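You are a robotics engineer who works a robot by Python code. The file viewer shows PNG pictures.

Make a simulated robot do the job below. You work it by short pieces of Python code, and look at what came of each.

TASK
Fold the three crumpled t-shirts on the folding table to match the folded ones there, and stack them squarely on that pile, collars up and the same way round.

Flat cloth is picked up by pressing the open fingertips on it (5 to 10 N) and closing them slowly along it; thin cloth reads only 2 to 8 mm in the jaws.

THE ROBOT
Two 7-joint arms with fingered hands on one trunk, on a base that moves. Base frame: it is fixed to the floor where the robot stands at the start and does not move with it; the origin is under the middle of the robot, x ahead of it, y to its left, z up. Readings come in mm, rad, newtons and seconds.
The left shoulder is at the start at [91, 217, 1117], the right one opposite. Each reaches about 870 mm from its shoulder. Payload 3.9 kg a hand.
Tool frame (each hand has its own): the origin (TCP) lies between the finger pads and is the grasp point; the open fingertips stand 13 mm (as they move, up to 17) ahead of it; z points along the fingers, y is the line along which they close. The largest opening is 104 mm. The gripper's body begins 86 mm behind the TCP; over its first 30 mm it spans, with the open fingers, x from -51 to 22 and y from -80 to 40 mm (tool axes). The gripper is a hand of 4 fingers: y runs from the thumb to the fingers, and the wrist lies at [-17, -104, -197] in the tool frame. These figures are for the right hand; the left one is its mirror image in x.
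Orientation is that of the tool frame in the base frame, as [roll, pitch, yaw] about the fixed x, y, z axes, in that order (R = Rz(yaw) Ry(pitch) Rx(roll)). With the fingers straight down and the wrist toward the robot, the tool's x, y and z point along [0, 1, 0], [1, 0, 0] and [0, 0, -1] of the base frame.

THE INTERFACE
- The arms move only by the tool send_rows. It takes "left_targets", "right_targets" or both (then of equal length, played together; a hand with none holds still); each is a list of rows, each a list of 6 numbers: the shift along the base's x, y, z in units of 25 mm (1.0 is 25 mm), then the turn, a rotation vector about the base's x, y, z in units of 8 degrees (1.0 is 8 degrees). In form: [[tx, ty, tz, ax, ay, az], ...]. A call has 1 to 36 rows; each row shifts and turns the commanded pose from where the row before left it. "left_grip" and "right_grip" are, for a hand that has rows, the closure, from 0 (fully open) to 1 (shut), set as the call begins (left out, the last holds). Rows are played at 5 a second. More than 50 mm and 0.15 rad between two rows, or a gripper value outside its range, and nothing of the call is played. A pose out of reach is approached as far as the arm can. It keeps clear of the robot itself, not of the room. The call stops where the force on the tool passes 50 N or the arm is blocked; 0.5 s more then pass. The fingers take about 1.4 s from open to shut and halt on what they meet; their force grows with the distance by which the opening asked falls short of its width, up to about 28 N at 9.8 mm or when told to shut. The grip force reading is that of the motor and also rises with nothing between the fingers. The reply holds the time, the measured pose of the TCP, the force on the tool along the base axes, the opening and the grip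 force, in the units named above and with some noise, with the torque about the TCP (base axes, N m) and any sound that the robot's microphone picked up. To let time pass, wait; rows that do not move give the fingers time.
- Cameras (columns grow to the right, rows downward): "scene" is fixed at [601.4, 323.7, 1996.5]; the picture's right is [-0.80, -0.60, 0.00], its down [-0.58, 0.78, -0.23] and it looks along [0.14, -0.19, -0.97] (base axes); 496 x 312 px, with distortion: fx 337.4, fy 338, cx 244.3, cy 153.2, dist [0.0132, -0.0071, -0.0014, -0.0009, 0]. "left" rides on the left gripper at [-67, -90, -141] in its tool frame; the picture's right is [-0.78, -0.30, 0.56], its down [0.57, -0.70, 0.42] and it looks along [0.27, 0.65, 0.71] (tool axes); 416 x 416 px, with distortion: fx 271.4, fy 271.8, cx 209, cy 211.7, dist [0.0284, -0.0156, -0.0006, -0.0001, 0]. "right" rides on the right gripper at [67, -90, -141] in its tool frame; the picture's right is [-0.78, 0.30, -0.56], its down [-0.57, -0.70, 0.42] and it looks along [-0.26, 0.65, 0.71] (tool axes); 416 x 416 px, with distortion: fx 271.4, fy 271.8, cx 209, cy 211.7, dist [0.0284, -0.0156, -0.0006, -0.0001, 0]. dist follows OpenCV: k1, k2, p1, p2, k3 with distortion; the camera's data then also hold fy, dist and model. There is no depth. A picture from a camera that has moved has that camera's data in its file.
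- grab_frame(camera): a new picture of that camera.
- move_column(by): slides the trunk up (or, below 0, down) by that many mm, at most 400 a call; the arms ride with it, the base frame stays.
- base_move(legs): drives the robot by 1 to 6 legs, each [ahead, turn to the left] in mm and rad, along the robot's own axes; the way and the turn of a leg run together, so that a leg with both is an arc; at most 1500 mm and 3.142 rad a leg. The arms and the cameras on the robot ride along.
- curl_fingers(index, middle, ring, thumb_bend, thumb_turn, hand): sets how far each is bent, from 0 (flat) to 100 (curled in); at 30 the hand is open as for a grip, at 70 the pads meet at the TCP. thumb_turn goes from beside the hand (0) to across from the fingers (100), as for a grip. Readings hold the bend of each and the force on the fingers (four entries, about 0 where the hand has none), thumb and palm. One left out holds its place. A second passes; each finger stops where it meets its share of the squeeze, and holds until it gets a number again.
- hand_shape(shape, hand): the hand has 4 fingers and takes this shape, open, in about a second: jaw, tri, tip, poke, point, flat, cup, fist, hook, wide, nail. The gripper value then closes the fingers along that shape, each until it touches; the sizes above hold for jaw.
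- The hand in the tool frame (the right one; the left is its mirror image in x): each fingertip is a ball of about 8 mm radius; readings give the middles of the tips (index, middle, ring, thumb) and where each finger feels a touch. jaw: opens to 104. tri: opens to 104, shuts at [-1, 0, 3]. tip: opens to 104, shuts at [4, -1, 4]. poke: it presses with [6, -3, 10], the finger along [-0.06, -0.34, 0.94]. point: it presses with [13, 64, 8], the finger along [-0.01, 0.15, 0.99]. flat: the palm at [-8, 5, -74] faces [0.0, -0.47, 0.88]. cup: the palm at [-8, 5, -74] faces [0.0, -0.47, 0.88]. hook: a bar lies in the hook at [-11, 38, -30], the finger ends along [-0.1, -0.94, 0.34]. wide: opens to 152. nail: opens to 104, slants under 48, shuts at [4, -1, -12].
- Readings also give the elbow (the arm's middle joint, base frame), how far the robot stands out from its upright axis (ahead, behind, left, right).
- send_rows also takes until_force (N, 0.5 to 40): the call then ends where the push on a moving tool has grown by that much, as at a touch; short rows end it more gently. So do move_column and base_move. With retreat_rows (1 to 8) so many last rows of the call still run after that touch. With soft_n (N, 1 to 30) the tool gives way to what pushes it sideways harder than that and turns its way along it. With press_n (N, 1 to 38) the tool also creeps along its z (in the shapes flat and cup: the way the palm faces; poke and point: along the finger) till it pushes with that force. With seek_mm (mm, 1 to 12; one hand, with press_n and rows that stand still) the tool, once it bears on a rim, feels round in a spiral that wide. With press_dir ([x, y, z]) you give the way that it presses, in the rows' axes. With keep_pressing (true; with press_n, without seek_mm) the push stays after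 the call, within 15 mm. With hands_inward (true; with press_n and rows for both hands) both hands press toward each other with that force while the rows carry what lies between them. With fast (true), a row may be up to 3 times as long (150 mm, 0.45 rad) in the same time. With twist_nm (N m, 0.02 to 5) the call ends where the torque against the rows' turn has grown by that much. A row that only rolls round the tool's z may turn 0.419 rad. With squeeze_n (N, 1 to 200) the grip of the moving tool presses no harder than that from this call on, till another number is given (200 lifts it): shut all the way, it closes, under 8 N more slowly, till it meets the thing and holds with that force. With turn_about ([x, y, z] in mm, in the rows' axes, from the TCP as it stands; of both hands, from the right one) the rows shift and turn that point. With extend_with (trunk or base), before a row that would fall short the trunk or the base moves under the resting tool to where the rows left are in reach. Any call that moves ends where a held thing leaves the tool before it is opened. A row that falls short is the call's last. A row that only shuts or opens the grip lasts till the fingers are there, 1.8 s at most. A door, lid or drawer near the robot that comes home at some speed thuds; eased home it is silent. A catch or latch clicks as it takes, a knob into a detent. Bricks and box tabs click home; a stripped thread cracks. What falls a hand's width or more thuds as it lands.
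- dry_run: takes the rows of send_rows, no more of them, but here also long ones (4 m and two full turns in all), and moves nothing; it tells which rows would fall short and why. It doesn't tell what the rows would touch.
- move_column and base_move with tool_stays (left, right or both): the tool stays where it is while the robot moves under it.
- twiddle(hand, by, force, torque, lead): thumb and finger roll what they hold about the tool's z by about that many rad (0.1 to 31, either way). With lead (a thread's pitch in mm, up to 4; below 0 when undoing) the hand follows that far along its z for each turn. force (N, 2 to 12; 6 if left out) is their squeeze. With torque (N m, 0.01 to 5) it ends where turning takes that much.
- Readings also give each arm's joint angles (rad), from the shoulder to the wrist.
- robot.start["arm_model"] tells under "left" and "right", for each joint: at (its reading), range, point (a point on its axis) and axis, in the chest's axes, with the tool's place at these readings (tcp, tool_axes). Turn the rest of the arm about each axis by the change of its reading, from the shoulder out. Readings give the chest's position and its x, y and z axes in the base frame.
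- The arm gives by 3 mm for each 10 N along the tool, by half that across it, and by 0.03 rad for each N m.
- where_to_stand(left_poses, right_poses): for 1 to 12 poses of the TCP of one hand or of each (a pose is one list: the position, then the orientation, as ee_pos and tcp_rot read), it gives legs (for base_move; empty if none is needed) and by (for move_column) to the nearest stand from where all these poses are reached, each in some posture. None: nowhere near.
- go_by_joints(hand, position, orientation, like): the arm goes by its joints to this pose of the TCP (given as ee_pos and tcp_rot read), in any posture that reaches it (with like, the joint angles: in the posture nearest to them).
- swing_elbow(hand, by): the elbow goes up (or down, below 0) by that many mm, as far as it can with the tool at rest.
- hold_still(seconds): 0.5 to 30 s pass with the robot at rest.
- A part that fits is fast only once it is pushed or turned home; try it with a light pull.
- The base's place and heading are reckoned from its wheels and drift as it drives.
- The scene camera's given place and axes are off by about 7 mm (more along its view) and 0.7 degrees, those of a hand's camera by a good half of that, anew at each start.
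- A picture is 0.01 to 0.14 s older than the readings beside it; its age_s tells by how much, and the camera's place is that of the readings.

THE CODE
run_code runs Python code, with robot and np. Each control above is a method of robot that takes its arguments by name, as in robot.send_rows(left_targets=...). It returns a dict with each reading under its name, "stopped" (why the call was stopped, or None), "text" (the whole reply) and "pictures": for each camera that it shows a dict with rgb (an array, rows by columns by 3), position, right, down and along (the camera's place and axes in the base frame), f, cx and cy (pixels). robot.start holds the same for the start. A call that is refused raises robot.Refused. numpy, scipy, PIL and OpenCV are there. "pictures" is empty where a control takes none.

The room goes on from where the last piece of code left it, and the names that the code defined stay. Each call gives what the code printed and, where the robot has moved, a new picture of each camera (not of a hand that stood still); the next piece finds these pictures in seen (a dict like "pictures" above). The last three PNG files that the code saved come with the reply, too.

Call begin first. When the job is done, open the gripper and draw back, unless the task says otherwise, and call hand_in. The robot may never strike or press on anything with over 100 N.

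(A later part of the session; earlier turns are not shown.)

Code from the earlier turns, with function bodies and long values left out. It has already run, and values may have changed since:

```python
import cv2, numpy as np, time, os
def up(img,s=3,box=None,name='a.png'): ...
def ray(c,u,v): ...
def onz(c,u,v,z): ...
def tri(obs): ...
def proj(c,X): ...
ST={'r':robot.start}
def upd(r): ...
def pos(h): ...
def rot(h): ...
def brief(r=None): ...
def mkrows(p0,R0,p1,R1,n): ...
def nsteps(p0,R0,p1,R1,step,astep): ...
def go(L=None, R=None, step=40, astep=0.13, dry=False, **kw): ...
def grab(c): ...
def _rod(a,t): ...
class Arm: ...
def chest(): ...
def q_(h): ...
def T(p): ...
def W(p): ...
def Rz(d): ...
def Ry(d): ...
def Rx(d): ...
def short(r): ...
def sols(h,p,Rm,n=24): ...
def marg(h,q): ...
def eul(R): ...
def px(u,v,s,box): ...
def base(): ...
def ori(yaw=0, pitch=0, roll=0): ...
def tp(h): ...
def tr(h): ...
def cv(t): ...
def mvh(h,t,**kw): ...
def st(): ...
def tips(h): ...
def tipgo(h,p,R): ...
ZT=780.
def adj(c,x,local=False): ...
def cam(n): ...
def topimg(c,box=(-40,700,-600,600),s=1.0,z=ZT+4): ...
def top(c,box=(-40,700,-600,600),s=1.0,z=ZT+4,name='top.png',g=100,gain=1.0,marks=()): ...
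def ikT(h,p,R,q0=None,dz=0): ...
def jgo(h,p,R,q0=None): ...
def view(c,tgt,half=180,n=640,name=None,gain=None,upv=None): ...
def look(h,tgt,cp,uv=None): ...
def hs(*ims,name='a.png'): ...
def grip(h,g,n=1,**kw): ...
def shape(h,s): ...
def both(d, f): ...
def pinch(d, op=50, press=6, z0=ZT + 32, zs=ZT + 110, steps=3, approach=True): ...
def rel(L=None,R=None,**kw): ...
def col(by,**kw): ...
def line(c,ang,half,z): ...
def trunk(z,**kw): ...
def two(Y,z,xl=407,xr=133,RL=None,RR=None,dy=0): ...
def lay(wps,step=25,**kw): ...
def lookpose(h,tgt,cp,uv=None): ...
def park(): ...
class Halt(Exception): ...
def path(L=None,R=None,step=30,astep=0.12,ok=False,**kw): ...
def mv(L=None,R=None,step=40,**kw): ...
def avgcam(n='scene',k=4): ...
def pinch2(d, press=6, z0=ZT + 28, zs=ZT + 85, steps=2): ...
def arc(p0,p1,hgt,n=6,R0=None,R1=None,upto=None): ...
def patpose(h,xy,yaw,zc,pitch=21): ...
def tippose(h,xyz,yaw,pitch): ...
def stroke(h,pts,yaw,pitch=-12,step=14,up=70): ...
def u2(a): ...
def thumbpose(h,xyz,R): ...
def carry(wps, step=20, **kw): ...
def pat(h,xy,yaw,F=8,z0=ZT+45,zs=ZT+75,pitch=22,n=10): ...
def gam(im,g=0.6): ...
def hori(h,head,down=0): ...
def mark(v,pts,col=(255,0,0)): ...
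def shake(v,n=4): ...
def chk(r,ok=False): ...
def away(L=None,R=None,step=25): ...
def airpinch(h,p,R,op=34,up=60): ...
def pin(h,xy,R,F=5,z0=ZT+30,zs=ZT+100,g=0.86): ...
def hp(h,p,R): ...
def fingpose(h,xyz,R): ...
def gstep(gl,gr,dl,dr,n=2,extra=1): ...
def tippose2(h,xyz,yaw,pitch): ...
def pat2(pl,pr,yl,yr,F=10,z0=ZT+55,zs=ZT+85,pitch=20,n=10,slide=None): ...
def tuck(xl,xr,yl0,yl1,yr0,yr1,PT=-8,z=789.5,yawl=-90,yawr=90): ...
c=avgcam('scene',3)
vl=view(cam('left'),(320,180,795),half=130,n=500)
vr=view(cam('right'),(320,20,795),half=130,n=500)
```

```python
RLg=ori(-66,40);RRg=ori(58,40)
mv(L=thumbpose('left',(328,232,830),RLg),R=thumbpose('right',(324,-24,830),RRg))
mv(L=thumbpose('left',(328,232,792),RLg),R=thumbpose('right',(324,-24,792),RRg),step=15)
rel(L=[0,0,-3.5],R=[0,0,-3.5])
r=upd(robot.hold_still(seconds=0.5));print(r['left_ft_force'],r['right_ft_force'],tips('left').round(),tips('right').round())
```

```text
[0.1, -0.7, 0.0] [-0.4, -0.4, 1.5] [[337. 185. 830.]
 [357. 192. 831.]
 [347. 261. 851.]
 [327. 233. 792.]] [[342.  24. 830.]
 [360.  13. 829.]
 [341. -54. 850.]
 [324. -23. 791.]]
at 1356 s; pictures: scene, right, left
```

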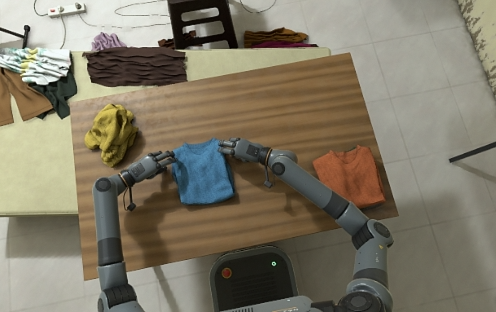

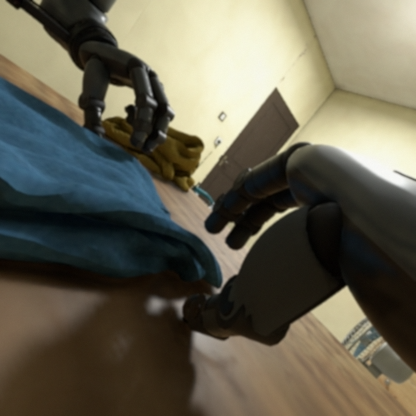

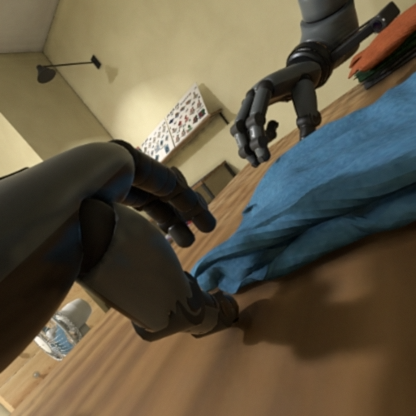

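```python
rel(L=[0,0,-2.5],R=[0,0,-1])
r=upd(robot.hold_still(seconds=0.5));print(r['left_ft_force'],r['right_ft_force'])
rel(L=[0,-45,0],R=[-3,46,0],step=9)
st();print(tips('left').round(),tips('right').round())
hs(gam(cam('left')['rgb']),gam(cam('right')['rgb']))
```

```text
[1.0, 0.2, 2.2] [-0.6, -0.2, 3.2]
  left [336. 167. 812.] F [0.2 0.7 3.4] w 46.5 gf 0.1 q [ 0.3  0.6 -0.2  1.4  1.9 -1.  -1.4]
  right [335.  40. 812.] F [ 0.8 -1.5  2.7] w 46.9 gf 0.1 q [ 0.6  0.6 -0.9  1.6  1.6 -0.2 -0.8]
[[337. 139. 828.]
 [357. 147. 829.]
 [347. 216. 849.]
 [328. 188. 790.]] [[340.  68. 829.]
 [358.  57. 828.]
 [339.  -9. 849.]
 [322.  21. 789.]]
at 1359 s; pictures: scene, right, left, a.png
```

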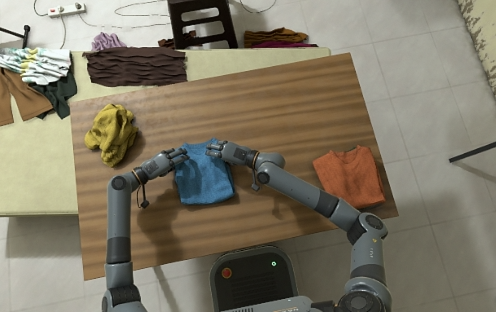

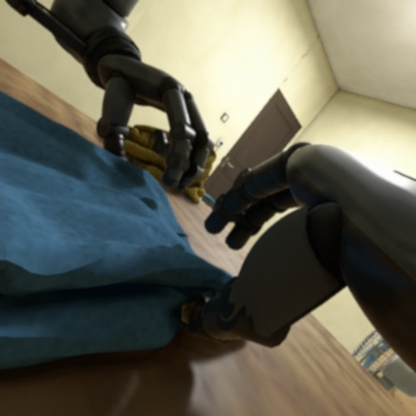

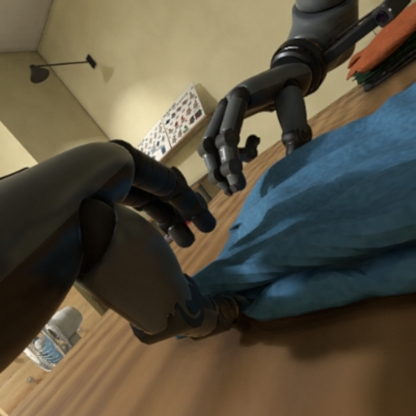

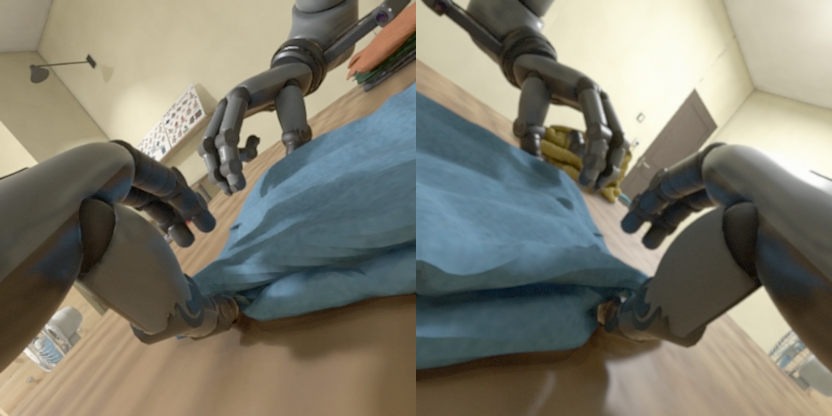

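```python
def tpose(h,xyz,R,op): return np.array(xyz,float)-R.apply([0,-(op/2+8.5),3.2]),R
tl=tips('left')[3].copy();trr=tips('right')[3].copy();tl[2]=789.5;trr[2]=789
def tstep(dl,dr,pt,op,n=3):
    Ra=ori(-66,pt);Rb=ori(58,pt)
    r=mv(L=tpose('left',tl+dl,Ra,op),R=tpose('right',trr+dr,Rb,op),step=6,left_grip=1-op/104,right_grip=1-op/104)
    print(r['left_width'],r['right_width'],r['left_ft_force'],r['right_ft_force'],tips('left')[[0,3]].round().tolist(),tips('right')[[0,3]].round().tolist())
tstep([0,0,1],[0,0,1],36,34)
tstep([0,0,0],[0,0,0],27,24)
tstep([2,-6,0],[3,5,0],24,12)
tstep([4,-12,0.5],[6,10,0.5],24,0)
grip('both',1,n=3);st()
rel(L=[0,4,45],R=[0,-4,45],step=12)
st();hs(gam(cam('left')['rgb']),gam(cam('right')['rgb']))
```

```text
28.1 30.6 [1.2, 0.2, -0.2] [-0.2, -0.1, 0.0] [[337.0, 152.0, 815.0], [331.0, 180.0, 798.0]] [[333.0, 56.0, 816.0], [323.0, 28.0, 798.0]]
17.8 19.3 [0.5, -0.3, 0.6] [-0.2, -0.3, -0.3] [[333.0, 154.0, 804.0], [329.0, 182.0, 791.0]] [[333.0, 51.0, 806.0], [327.0, 30.0, 799.0]]
7.9 9.8 [0.8, -0.3, 1.2] [0.8, -0.3, 1.6] [[332.0, 158.0, 801.0], [331.0, 180.0, 792.0]] [[331.0, 53.0, 800.0], [326.0, 29.0, 792.0]]
3.9 5.2 [0.9, -1.2, 4.2] [-0.1, -0.1, 3.2] [[329.0, 157.0, 798.0], [329.0, 177.0, 792.0]] [[332.0, 52.0, 798.0], [328.0, 31.0, 791.0]]
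  left [332. 171. 798.] F [ 0.9 -1.2  2.8] w 3.6 gf 28.3 q [ 0.4  0.7 -0.3  1.5  1.7 -1.  -1.1]
  right [332.  36. 796.] F [0.3 1.3 3.1] w 4.9 gf 28.0 q [ 0.6  0.5 -0.9  1.6  1.  -0.4 -0.2]
  left [334. 174. 841.] F [-0.2 -2.3  0.2] w 3.4 gf 28.4 q [ 0.4  0.8 -0.3  1.6  1.7 -1.  -1. ]
  right [332.  32. 840.] F [-0.4  1.5 -0.3] w 4.8 gf 27.5 q [ 0.6  0.6 -0.9  1.7  1.  -0.5 -0.2]
at 1365 s; pictures: scene, right, left, a.png
```

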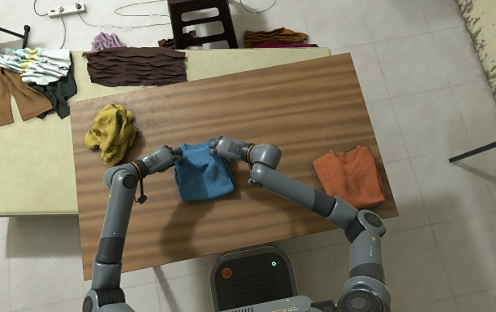

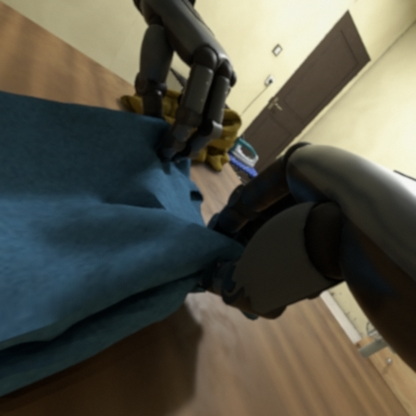

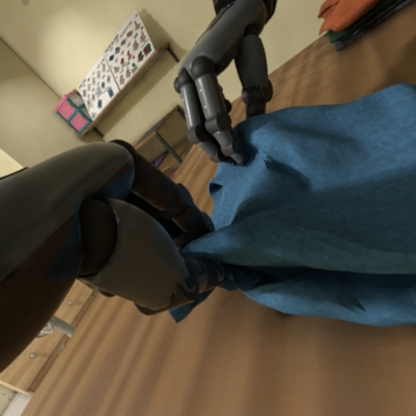

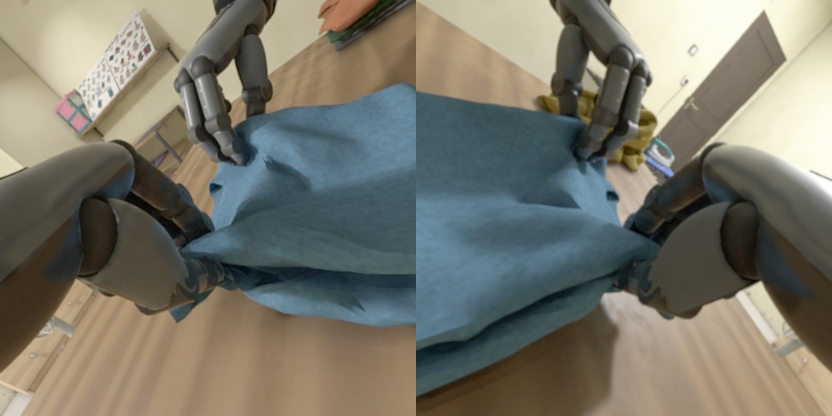

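```python
SEP=139
def side(wps,step=16,**kw):
    # (cx,cy,z,tilt,pitch[,dyaw])
    Lw=[];Rw=[]
    for w in wps:
        cx,cy,z,t,pt=w[:5];a=w[5] if len(w)>5 else 0;c=np.array([cx,cy,z],float);d=Rz(a).apply([0,SEP/2,0])
        Lw.append((c+d,Rz(a)*Ry(-t)*ori(-66,pt)));Rw.append((c-d,Rz(a)*Ry(-t)*ori(58,pt)))
    return path(L=Lw,R=Rw,step=step,**kw)
w=[(325,103,860,10,28),(305,103,895,25,32),(272,103,930,40,36),(240,103,962,50,38),(225,103,1000,50,38)]
side(w,dry=True);side(w)
st();hs(gam(cam('left')['rgb']),gam(cam('right')['rgb']))
```

```text
15 ['every row is in reach']
  left [224. 174. 999.] F [ 0.1 -0.4  0.1] w 3.2 gf 28.5 q [-0.2  0.6  0.2  2.2  2.1 -1.  -2. ]
  right [ 223.   34. 1002.] F [-0.1  0.4 -0.4] w 2.8 gf 28.0 q [ 0.1  0.7 -0.8  2.2  0.4  0.1 -0.5]
at 1369 s; pictures: scene, right, left, a.png
```

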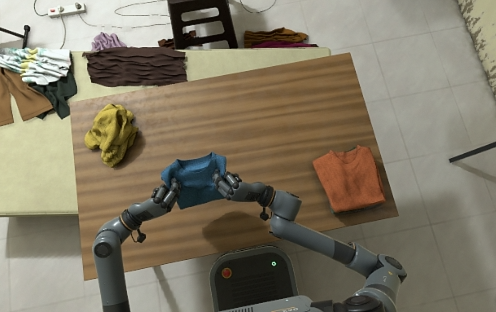

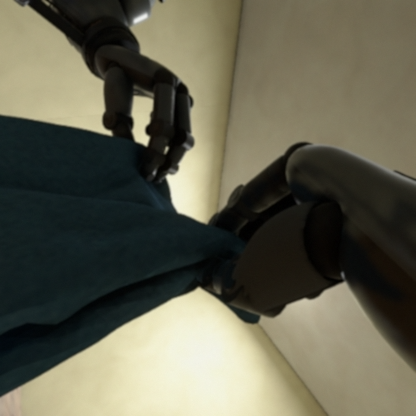

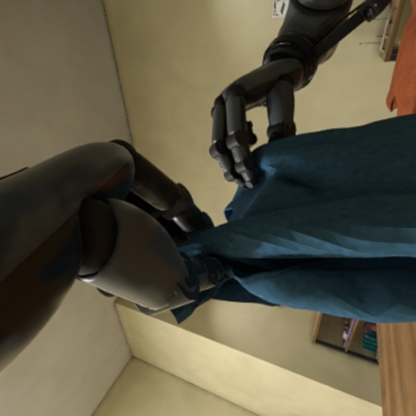

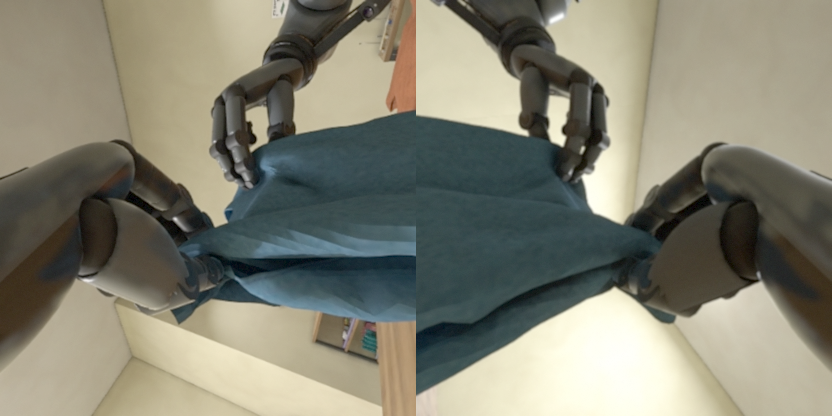

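```python
w=[(225,60,1045,50,38),(170,-250,1048,50,38),(90,-406,1045,50,38)]
w2=[(84,-406,1018,50,38),(100,-406,990,45,38),(135,-406,955,34,38),(168,-406,915,20,38),(188,-406,885,8,38),(195,-406,868,0,38)]
r=side(w,step=25,dry=True);r=side(w+w2,step=60,dry=True);print(r['text'][:400])
```

```text
24 ['every row is in reach']
22 ['every row is in reach']
every row is in reach
left fingertips at the last pose, as now bent (base frame): [[483.0, -33.0, 873.0], [501.0, -38.0, 874.0], [536.0, 8.0, 917.0], [495.0, -20.0, 866.0]]
right fingertips at the last pose, as now bent (base frame): [[412.0, -116.0, 871.0], [415.0, -135.0, 871.0], [369.0, -168.0, 915.0], [397.0, -128.0, 861.0]]
at 1370 s; pictures: scene
```

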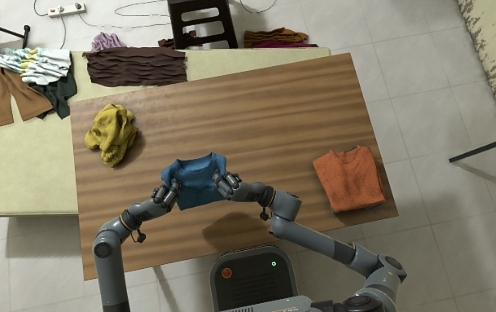

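```python
c=avgcam('scene',3);PB=(-20,320,-580,-240);pile0=top(c,box=PB,s=1.8,z=846,g=50,name=None,gain=1.3)
side(w,step=22)
upd(robot.hold_still(seconds=1.0));st()
c=avgcam('scene',3);i2=top(c,box=PB,s=1.8,z=880,g=50,name=None,gain=1.3);hs(pile0,i2)
```

```text
left [  91. -338. 1047.] F [-0.2  0.1 -0.3] w 3.2 gf 28.3 q [ 1.1  0.2 -1.3  2.   2.7  0.8 -2.5]
  right [  91. -475. 1045.] F [-0.2  0.6 -1. ] w 2.8 gf 27.7 q [-0.9  1.3  0.3  1.6  0.2  1.5  0.3]
at 1378 s; pictures: scene, right, left, a.png
```

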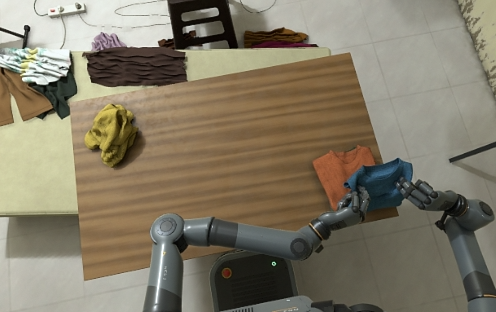

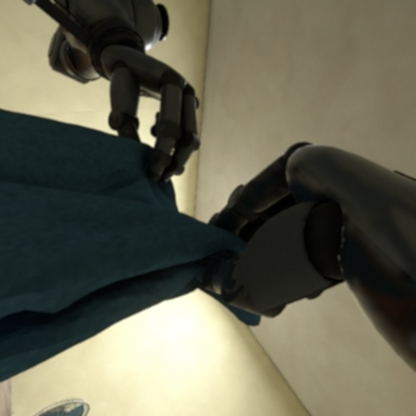

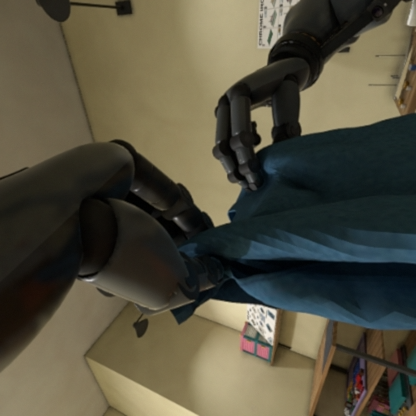

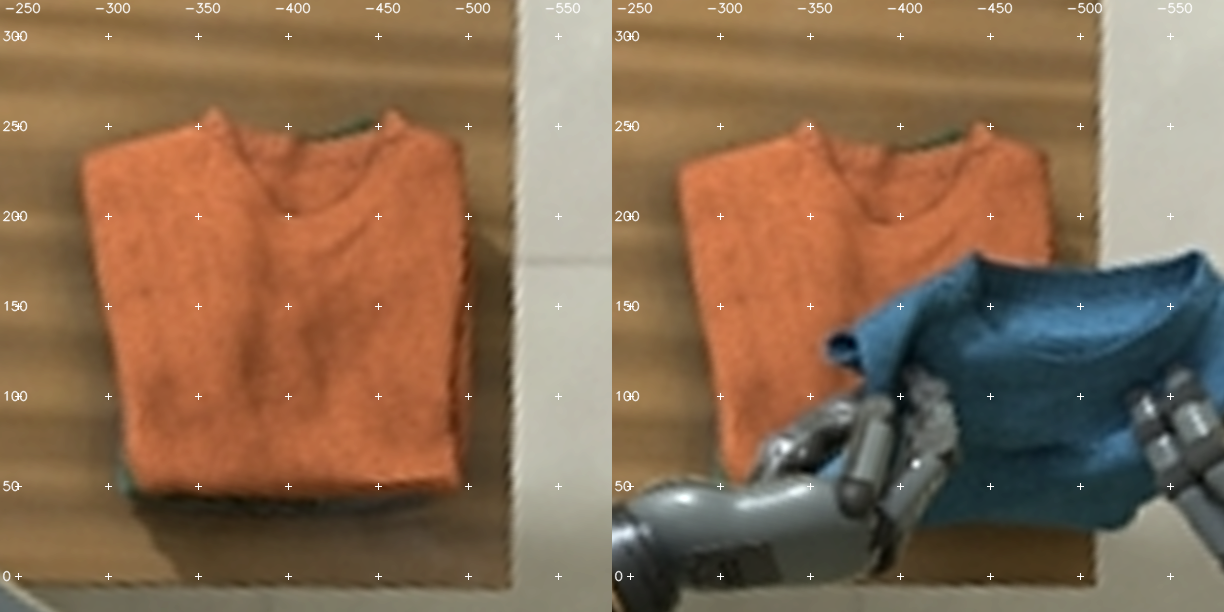

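```python
w2=[(104,-405,1035,50,38),(104,-405,1010,50,38),(114,-405,988,45,38),(137,-405,957,34,38),(166,-405,920,20,38),(186,-405,890,9,38),(196,-405,872,2,38)]
side(w2,step=12)
st()
c=avgcam('scene',3);i2=top(c,box=PB,s=1.8,z=870,g=50,name=None,gain=1.3);hs(pile0,i2)
```

```text
left [ 197. -337.  872.] F [-0.9 -0.2  0.5] w 2.6 gf 28.0 q [ 1.4  0.2 -1.6  1.4  2.9  0.4 -1.4]
  right [ 196. -476.  870.] F [-0.2  0.4  0.1] w 2.4 gf 28.1 q [ 0.1  1.3 -0.7  1.1 -0.   1.3  0.9]
at 1383 s; pictures: scene, right, left, a.png
```

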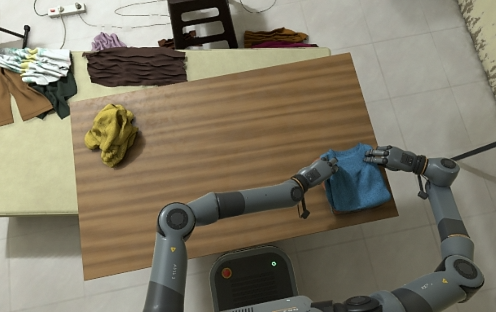

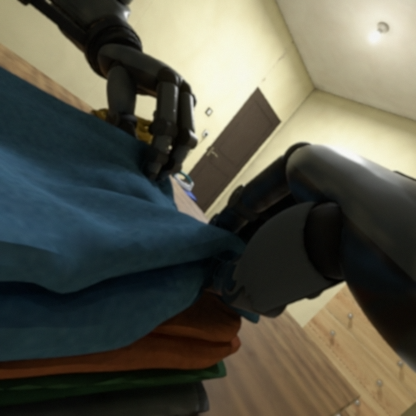

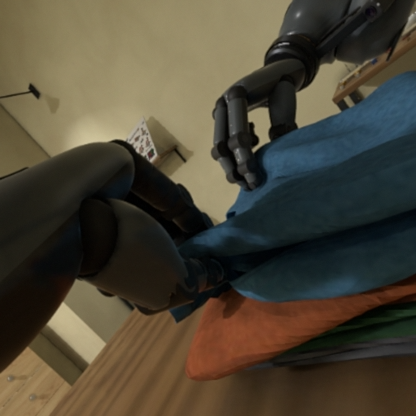

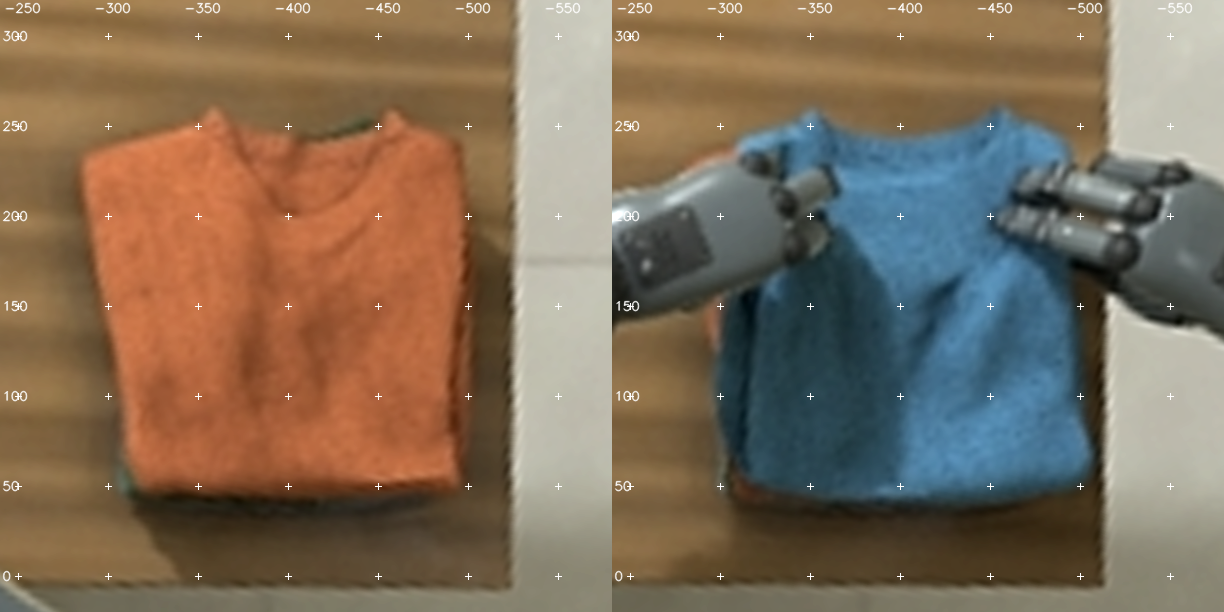

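```python
grip('both',.8,n=2);grip('both',.68,n=3)
away(L=[-6,40,4],R=[-8,-42,2],step=8)
away(L=[-5,25,30],R=[-5,-15,30],step=15)
st()
c=avgcam('scene',3);i2=top(c,box=PB,s=1.8,z=870,g=50,name=None,gain=1.3);hs(pile0,i2)
```

```text
left [ 185. -270.  906.] F [-0.   0.6 -0.1] w 31.4 gf 0.0 q [ 1.5  0.4 -1.7  1.8  2.9  0.5 -1.3]
  right [ 185. -533.  902.] F [0.5 0.3 0.5] w 32.2 gf 0.1 q [ 0.2  1.4 -0.7  0.8 -0.   1.5  1. ]
at 1388 s; pictures: scene, right, left, a.png
```

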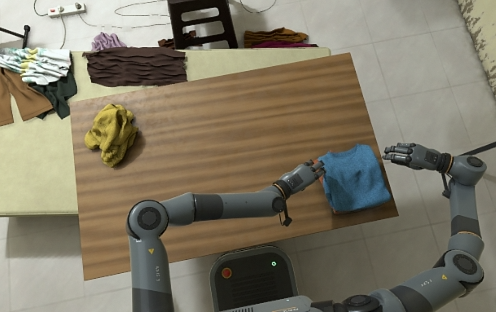

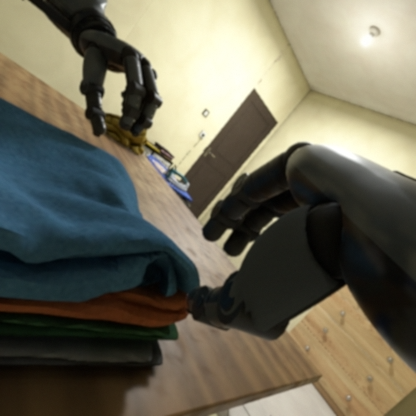

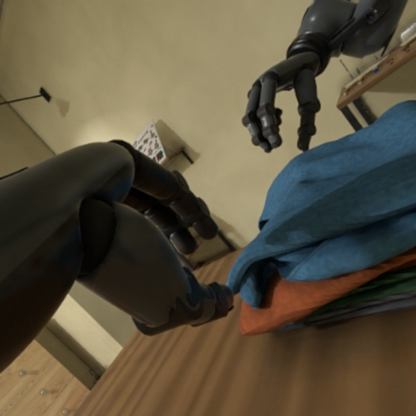

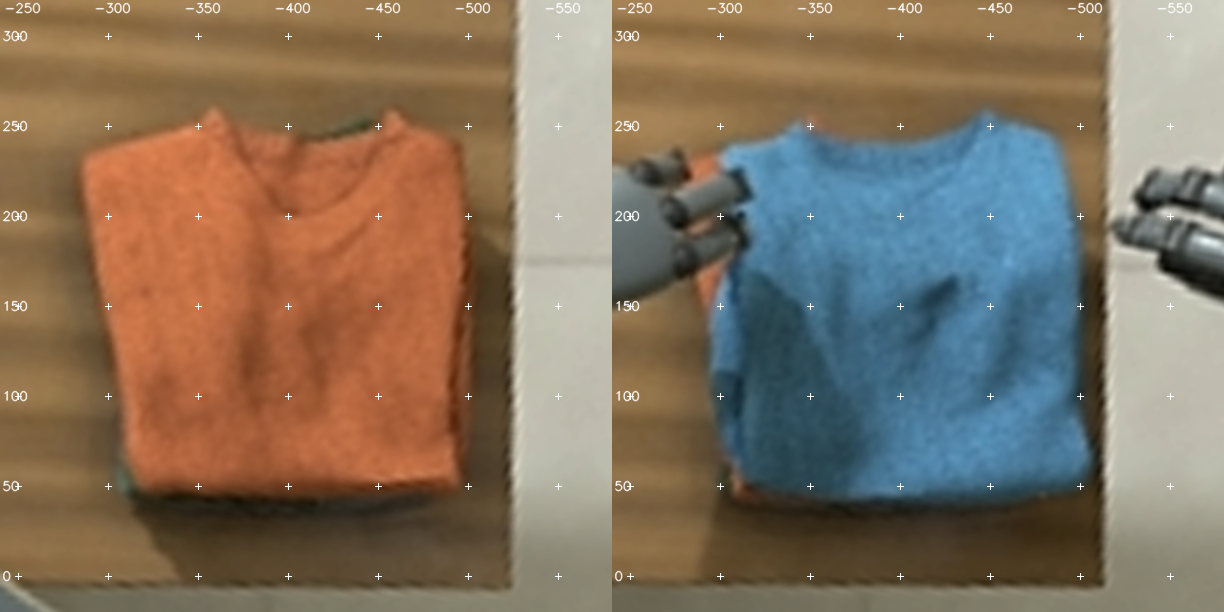

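```python
away(L=[0,60,70],R=[0,0,100])
mv(L=([230,0,1000],ori(-50,15)),R=([200,-480,1030],ori(30,20)))
jgo('left',(260,100,990),ori(-60,10))
jgo('right',(220,-450,1030),ori(20,10))
cl=look('left',(160,-408,850),(380,-130,980))
vl=view(cl,(160,-408,840),half=170,n=700)
c=avgcam('scene',3);i2=top(c,box=PB,s=1.8,z=870,g=50,name=None,gain=1.3);hs(gam(vl['rgb']),i2);st()
```

```text
left [ 221. -203.  932.] F [-0.4 -0.1  0.2] w 31.6 gf 0.0 q [ 1.1 -0.  -0.6  0.6  1.9 -1.7  1.4]
  right [ 219. -450. 1030.] F [-0.4 -0.6 -0.3] w 32.3 gf 0.0 q [-0.1  0.9  0.5  2.1  1.3 -1.4 -0.2]
at 1403 s; pictures: scene, right, left, a.png
```

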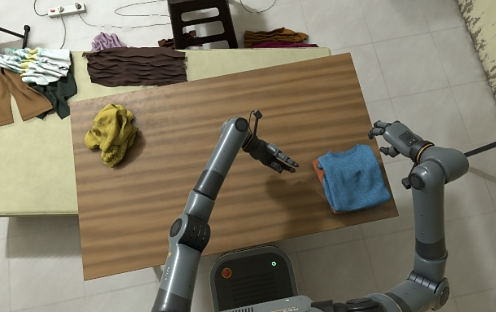

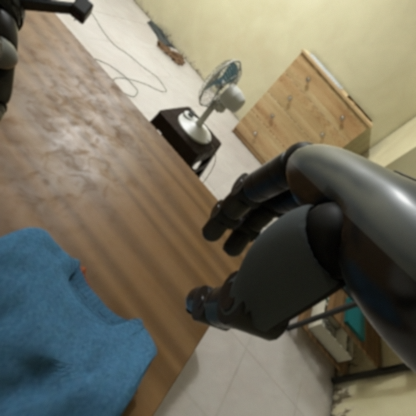

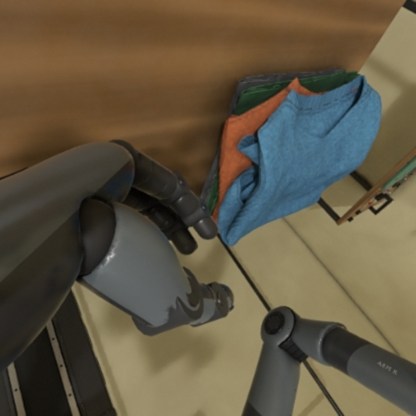

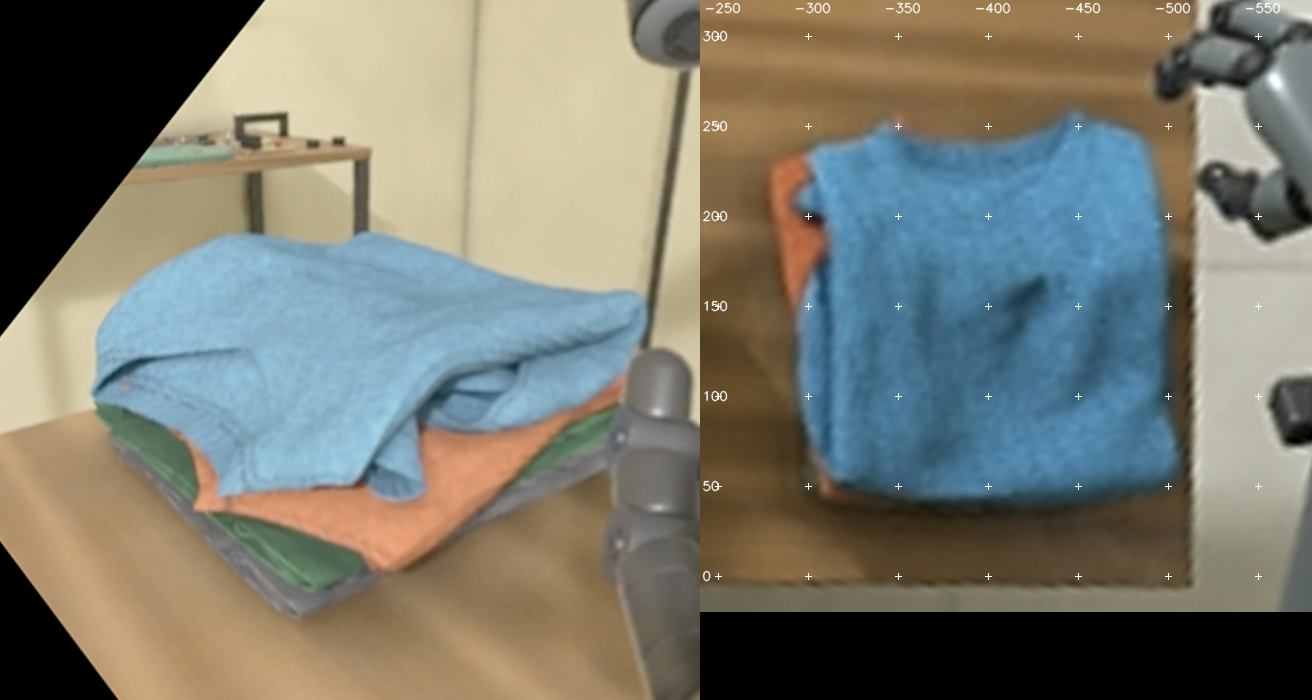

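```python
mv(L=([260,60,990],ori(-70,10)))
shape('right','flat');trunk(1250,tool_stays='both')
def patp(xy,yaw,F=10,z0=880,zs=925,n=14,h='right'):
    pat(h,xy,yaw,F=F,z0=z0,zs=zs,pitch=20,n=n)
patp((190,-365),5);patp((190,-450),0);patp((100,-450),0);patp((100,-362),8);patp((150,-405),5)
mv(R=([200,-560,1050],ori(10,20)))
cl=look('left',(160,-408,850),(330,-110,930))
vl=view(cl,(160,-408,840),half=170,n=700)
c=avgcam('scene',3);i2=top(c,box=PB,s=1.8,z=865,g=50,name=None,gain=1.3);hs(gam(vl['rgb']),i2);st()
```

```text
pat (190, -365) tips z [844. 845. 845. 851.] F [0.0, 0.6, 5.2]
pat (190, -450) tips z [846. 844. 846. 852.] F [-0.5, -0.2, 4.2]
pat (100, -450) tips z [843. 843. 844. 851.] F [-1.5, -0.4, 4.5]
pat (100, -362) tips z [846. 845. 845. 853.] F [-1.4, 0.4, 4.6]
pat (150, -405) tips z [845. 845. 845. 852.] F [0.2, 0.8, 5.0]
  left [ 182. -211.  910.] F [-0.4  0.2 -0.3] w 31.6 gf 0.0 q [ 0.8 -0.  -0.6  0.8  1.8 -1.5  1.5]
  right [ 202. -561. 1051.] F [-0.1  0.4 -0.2] w 96.1 gf 0.0 q [-0.3  0.9  0.6  1.9  1.4 -1.  -0.4]
at 1448 s; pictures: scene, right, left, a.png
```

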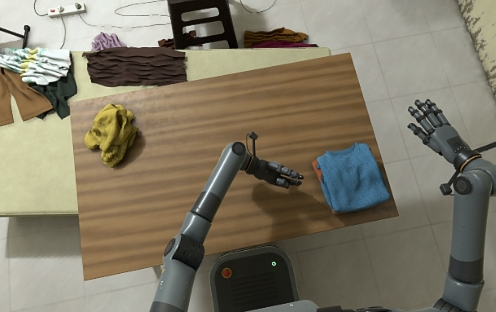

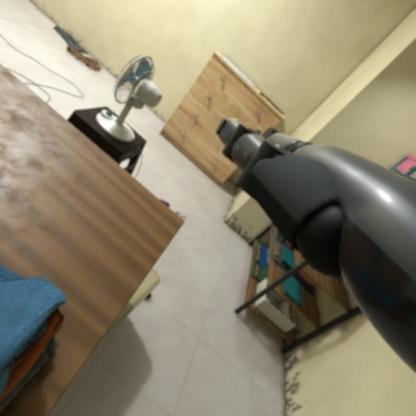

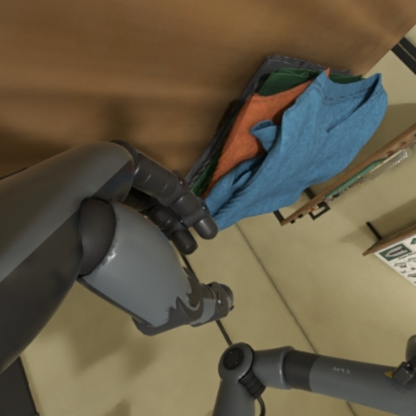

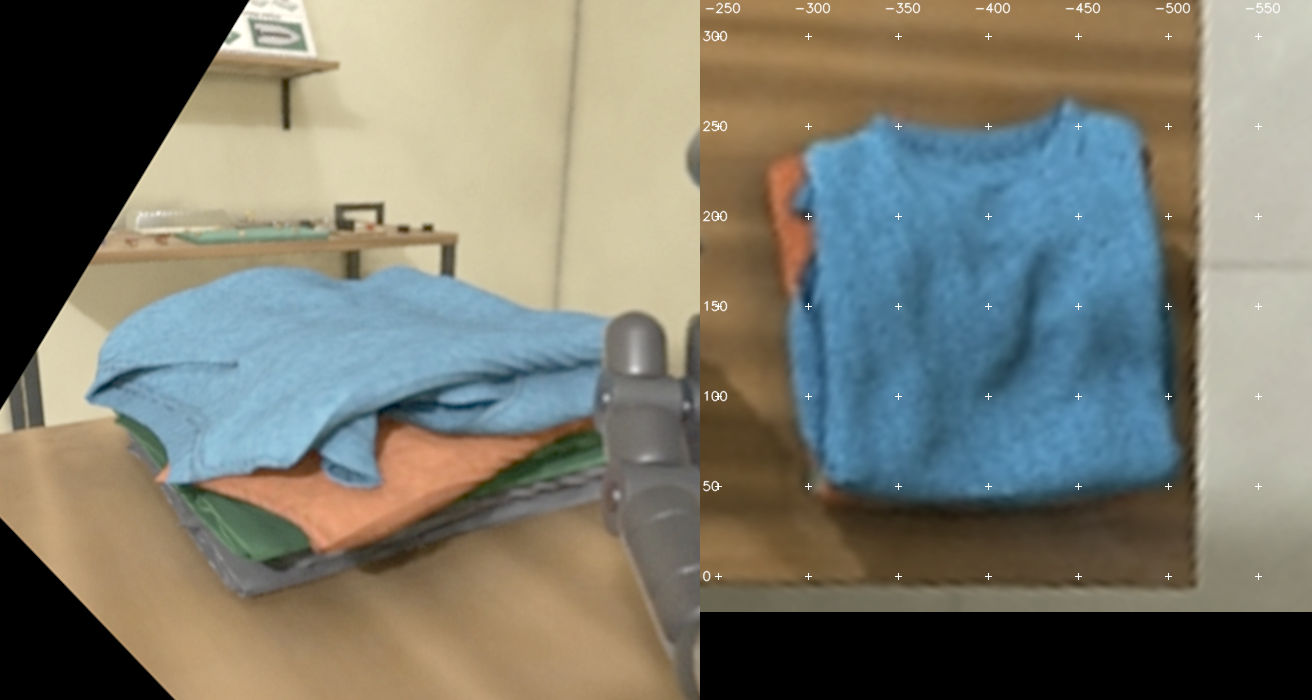

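```python
shape('right','tri')
mv(R=([250,-300,1050],ori(50,10)),L=([280,150,1020],ori(-60,0)))
trunk(1200,tool_stays='both')
c1=look('left',(490,410,820),(380,400,1130));v1=view(c1,(490,410,820),half=170,n=700)
c2=look('left',(490,410,820),(430,150,1000));v2=view(c2,(490,410,820),half=170,n=700)
hs(gam(v1['rgb']),gam(v2['rgb']))
c=avgcam('scene',4);top(c,box=(330,660,260,560),s=2.4,z=830,g=50,name='top2.png',gain=1.3);st()
```

```text
left [433. 327. 968.] F [-0.4  0.  -0.4] w 31.6 gf 0.2 q [ 1.1  0.4 -0.9  0.6  0.1 -1.7  0.5]
  right [ 247. -297. 1051.] F [-0.2  0.2 -0.1] w 94.8 gf 0.1 q [ 0.2  1.2  0.1  2.1  1.6 -1.3 -0.3]
at 1462 s; pictures: scene, right, left, a.png, top2.png
```

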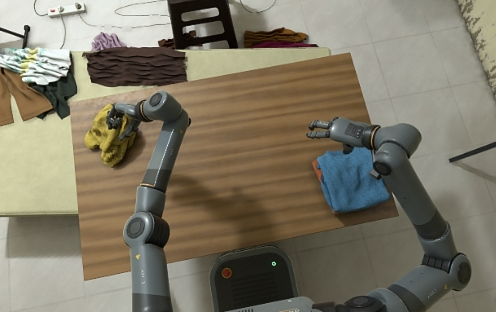

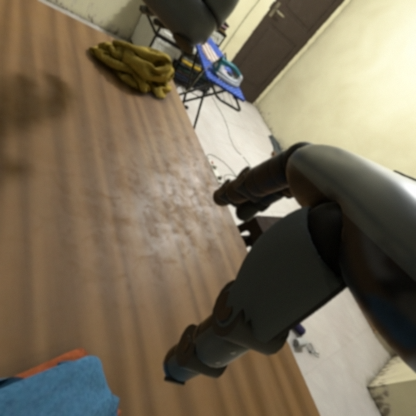

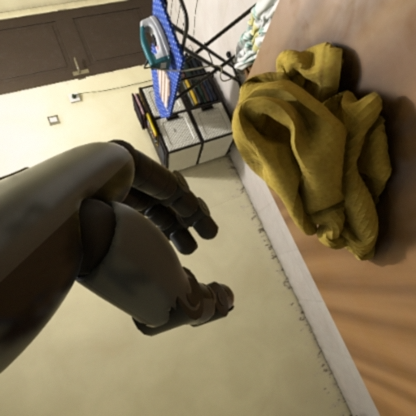

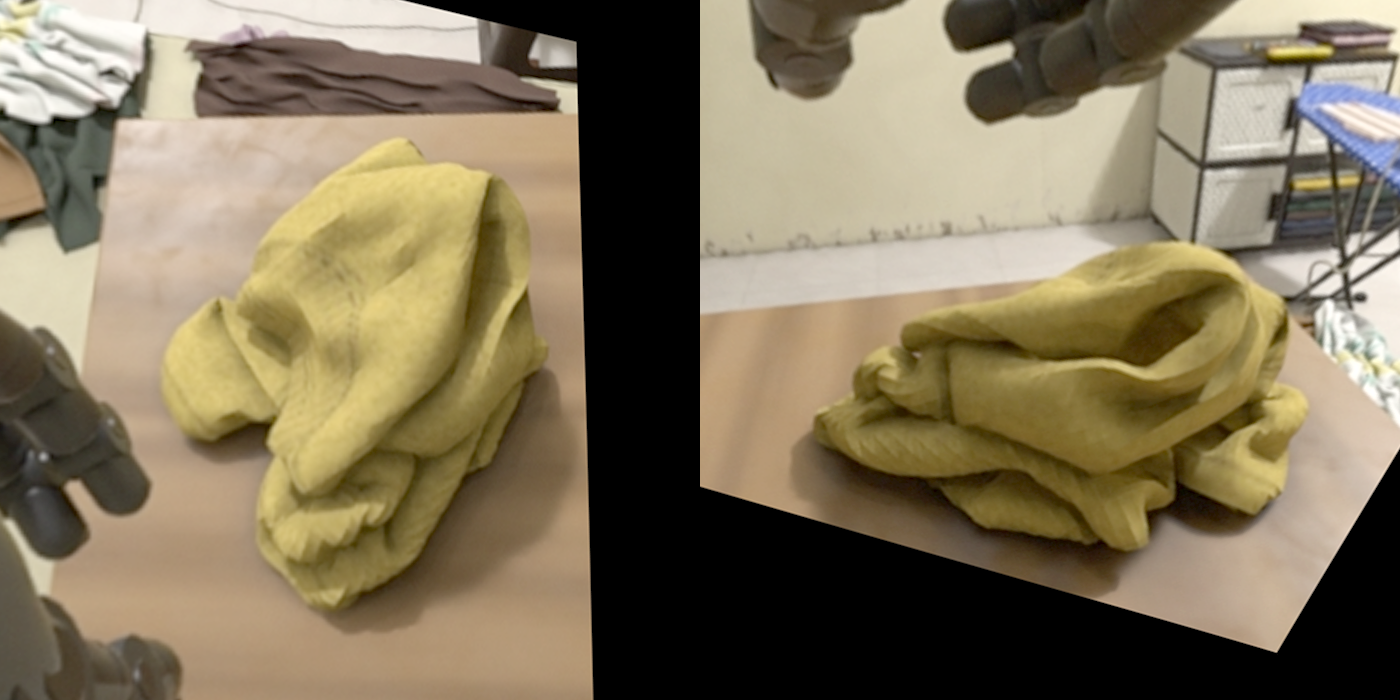

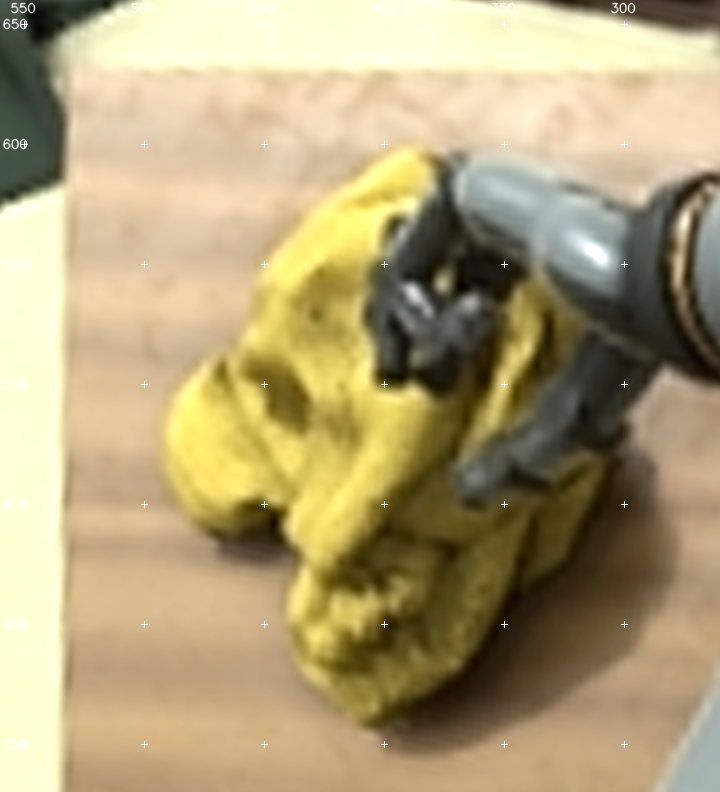

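```python
for a,b in (((310,485),(205,335)),((490,178),(545,280)),((545,350),(430,545)),((330,605),(118,425))):
    p,e=tri([(v1,*a),(v2,*b)]);print(T(p).round(),np.round(e,1))
# ridge samples along v1 ray, shown in v2
im=np.ascontiguousarray(gam(v2['rgb']))
for z in (840,850,860,870,880):
    p=onz(v1,395,375,z);u,w=proj(v2,p);cv2.circle(im,(int(u),int(w)),3,(255,0,0),1);cv2.putText(im,str(z),(int(u)+5,int(w)),0,.35,(255,0,0));print(z,T(p).round())
hs(im)
```

```text
[423. 427. 828.] [0.6 0.6]
[548. 347. 882.] [2.8 2.8]
[498. 309. 794.] [0.3 0.3]
[374. 421. 785.] [0.8 0.8]
840 [471. 389. 840.]
850 [467. 389. 850.]
860 [464. 390. 860.]
870 [461. 390. 870.]
880 [458. 390. 880.]
at 1462 s; pictures: a.png
```

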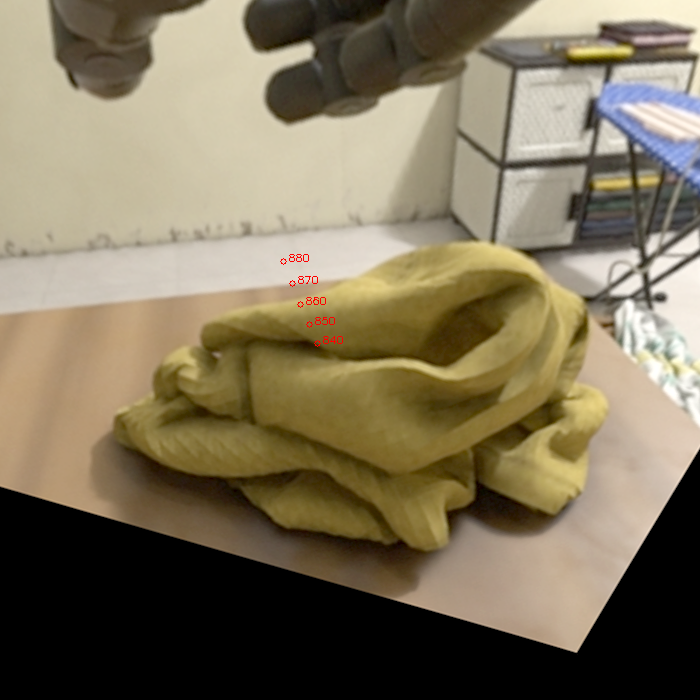

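```python
jgo('left',(440,380,960),ori(-85,0))
airpinch('left',(464,391,850),ori(-85,0),op=40,up=70)
st()
mv(L=([440,360,960],None),step=20)
print(ST['r']['left_width'])
```

```text
ik err left 49 [ 1.14  0.82 -0.54  0.63  1.62 -1.66 -1.5 ]
Traceback (most recent call last):
  File "code156", line 2, in <module>
    jgo('left',(440,380,960),ori(-85,0))
    ~~~^^^^^^^^^^^^^^^^^^^^^^^^^^^^^^^^^
  File "code20", line 15, in jgo
    r=upd(robot.go_by_joints(hand=h,position=list(map(float,W(p))),orientation=eul(RT*R),like=list(map(float,q))));short(r);return r
          ~~~~~~~~~~~~~~~~~~^^^^^^^^^^^^^^^^^^^^^^^^^^^^^^^^^^^^^^^^^^^^^^^^^^^^^^^^^^^^^^^^^^^^^^^^^^^^^^^^^^^^^
Refused: it found no way there; nothing moved
at 1464 s; pictures: scene
```

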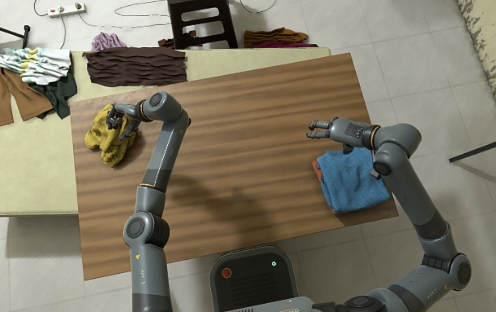

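```python
for yw,pt in ((-85,0),(-60,0),(-60,10),(30,0),(45,0),(57,0),(45,10)):
    for dz in (0,-60):
        print(yw,pt,dz,[ (round(ikT('left',(464,391,z),ori(yw,pt),dz=dz)[1])) for z in (850,930)],ikT('left',(464,391,850),ori(yw,pt),dz=dz)[0].round(1))
```

```text
-85 0 0 [101, 86] [ 1.   0.7 -0.6  0.6  1.6 -1.5 -1.6]
-85 0 -60 [89, 81] [ 1.1  0.8 -0.6  0.6  1.6 -1.6 -1.6]
-60 0 0 [49, 30] [ 1.1  0.7 -0.6  0.4  1.6 -1.3 -1.3]
-60 0 -60 [34, 23] [ 1.1  0.7 -0.6  0.4  1.6 -1.4 -1.3]
-60 10 0 [56, 34] [ 0.9  0.7 -0.3  0.5  1.6 -1.3 -1.4]
-60 10 -60 [38, 24] [ 1.   0.8 -0.3  0.5  1.6 -1.4 -1.3]
30 0 0 [0, 0] [ 0.7  0.8 -0.7  1.1  0.5 -1.1  1. ]
30 0 -60 [0, 0] [ 0.8  0.8 -0.6  1.2  0.5 -1.2  1. ]
45 0 0 [0, 0] [ 0.8  0.7 -0.7  1.   0.4 -1.2  1.2]
45 0 -60 [0, 0] [ 0.8  0.8 -0.7  1.1  0.5 -1.3  1.2]
57 0 0 [0, 0] [ 0.8  0.6 -0.7  0.9  0.4 -1.3  1.4]
57 0 -60 [0, 0] [ 0.9  0.7 -0.7  1.1  0.4 -1.4  1.4]
45 10 0 [0, 0] [ 0.7  0.7 -0.7  1.1  0.2 -1.2  1.4]
45 10 -60 [0, 0] [ 0.7  0.8 -0.7  1.3  0.2 -1.3  1.3]
at 1464 s; pictures: none, as the robot has not moved
```

```python
jgo('left',(440,380,970),ori(50,0))
airpinch('left',(464,391,850),ori(50,0),op=40,up=70)
st()
mv(L=([440,360,960],None),step=20)
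print(ST['r']['left_width'])
```

```text
left [465. 392. 849.] F [ 0.2  0.4 -0.5] w 6.2 gf 28.2 q [ 0.8  0.7 -0.7  1.   0.4 -1.2  1.3]
  right [ 247. -298. 1051.] F [ 0.6  0.4 -0.1] w 94.8 gf 0.0 q [ 0.2  1.2  0.1  2.1  1.6 -1.3 -0.3]
5.3
at 1475 s; pictures: scene, left
```

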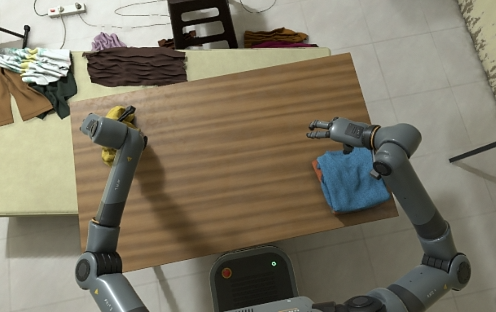

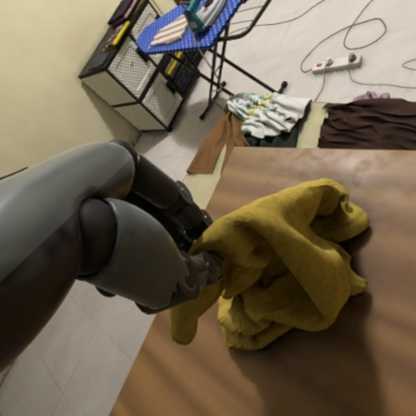

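```python
mv(L=([380,280,1060],ori(15,15)),step=25)
trunk(1480)
mv(L=([310,150,1390],ori(-30,35)),step=25)
upd(robot.hold_still(seconds=1.0));st()
c1=look('right',(310,150,1130),(250,-330,1130));v1=view(c1,(310,150,1130),half=300,n=800);hs(gam(v1['rgb']))
```

```text
left [ 310.  150. 1390.] F [-0.6  0.2 -0.5] w 4.4 gf 28.2 q [ 0.3  1.2 -0.3  2.3  0.7 -0.7  0.7]
  right [ 248. -297. 1330.] F [-0.1  0.6 -0.2] w 94.8 gf 0.1 q [ 0.2  1.2  0.1  2.1  1.6 -1.3 -0.3]
at 1488 s; pictures: scene, right, left, a.png
```

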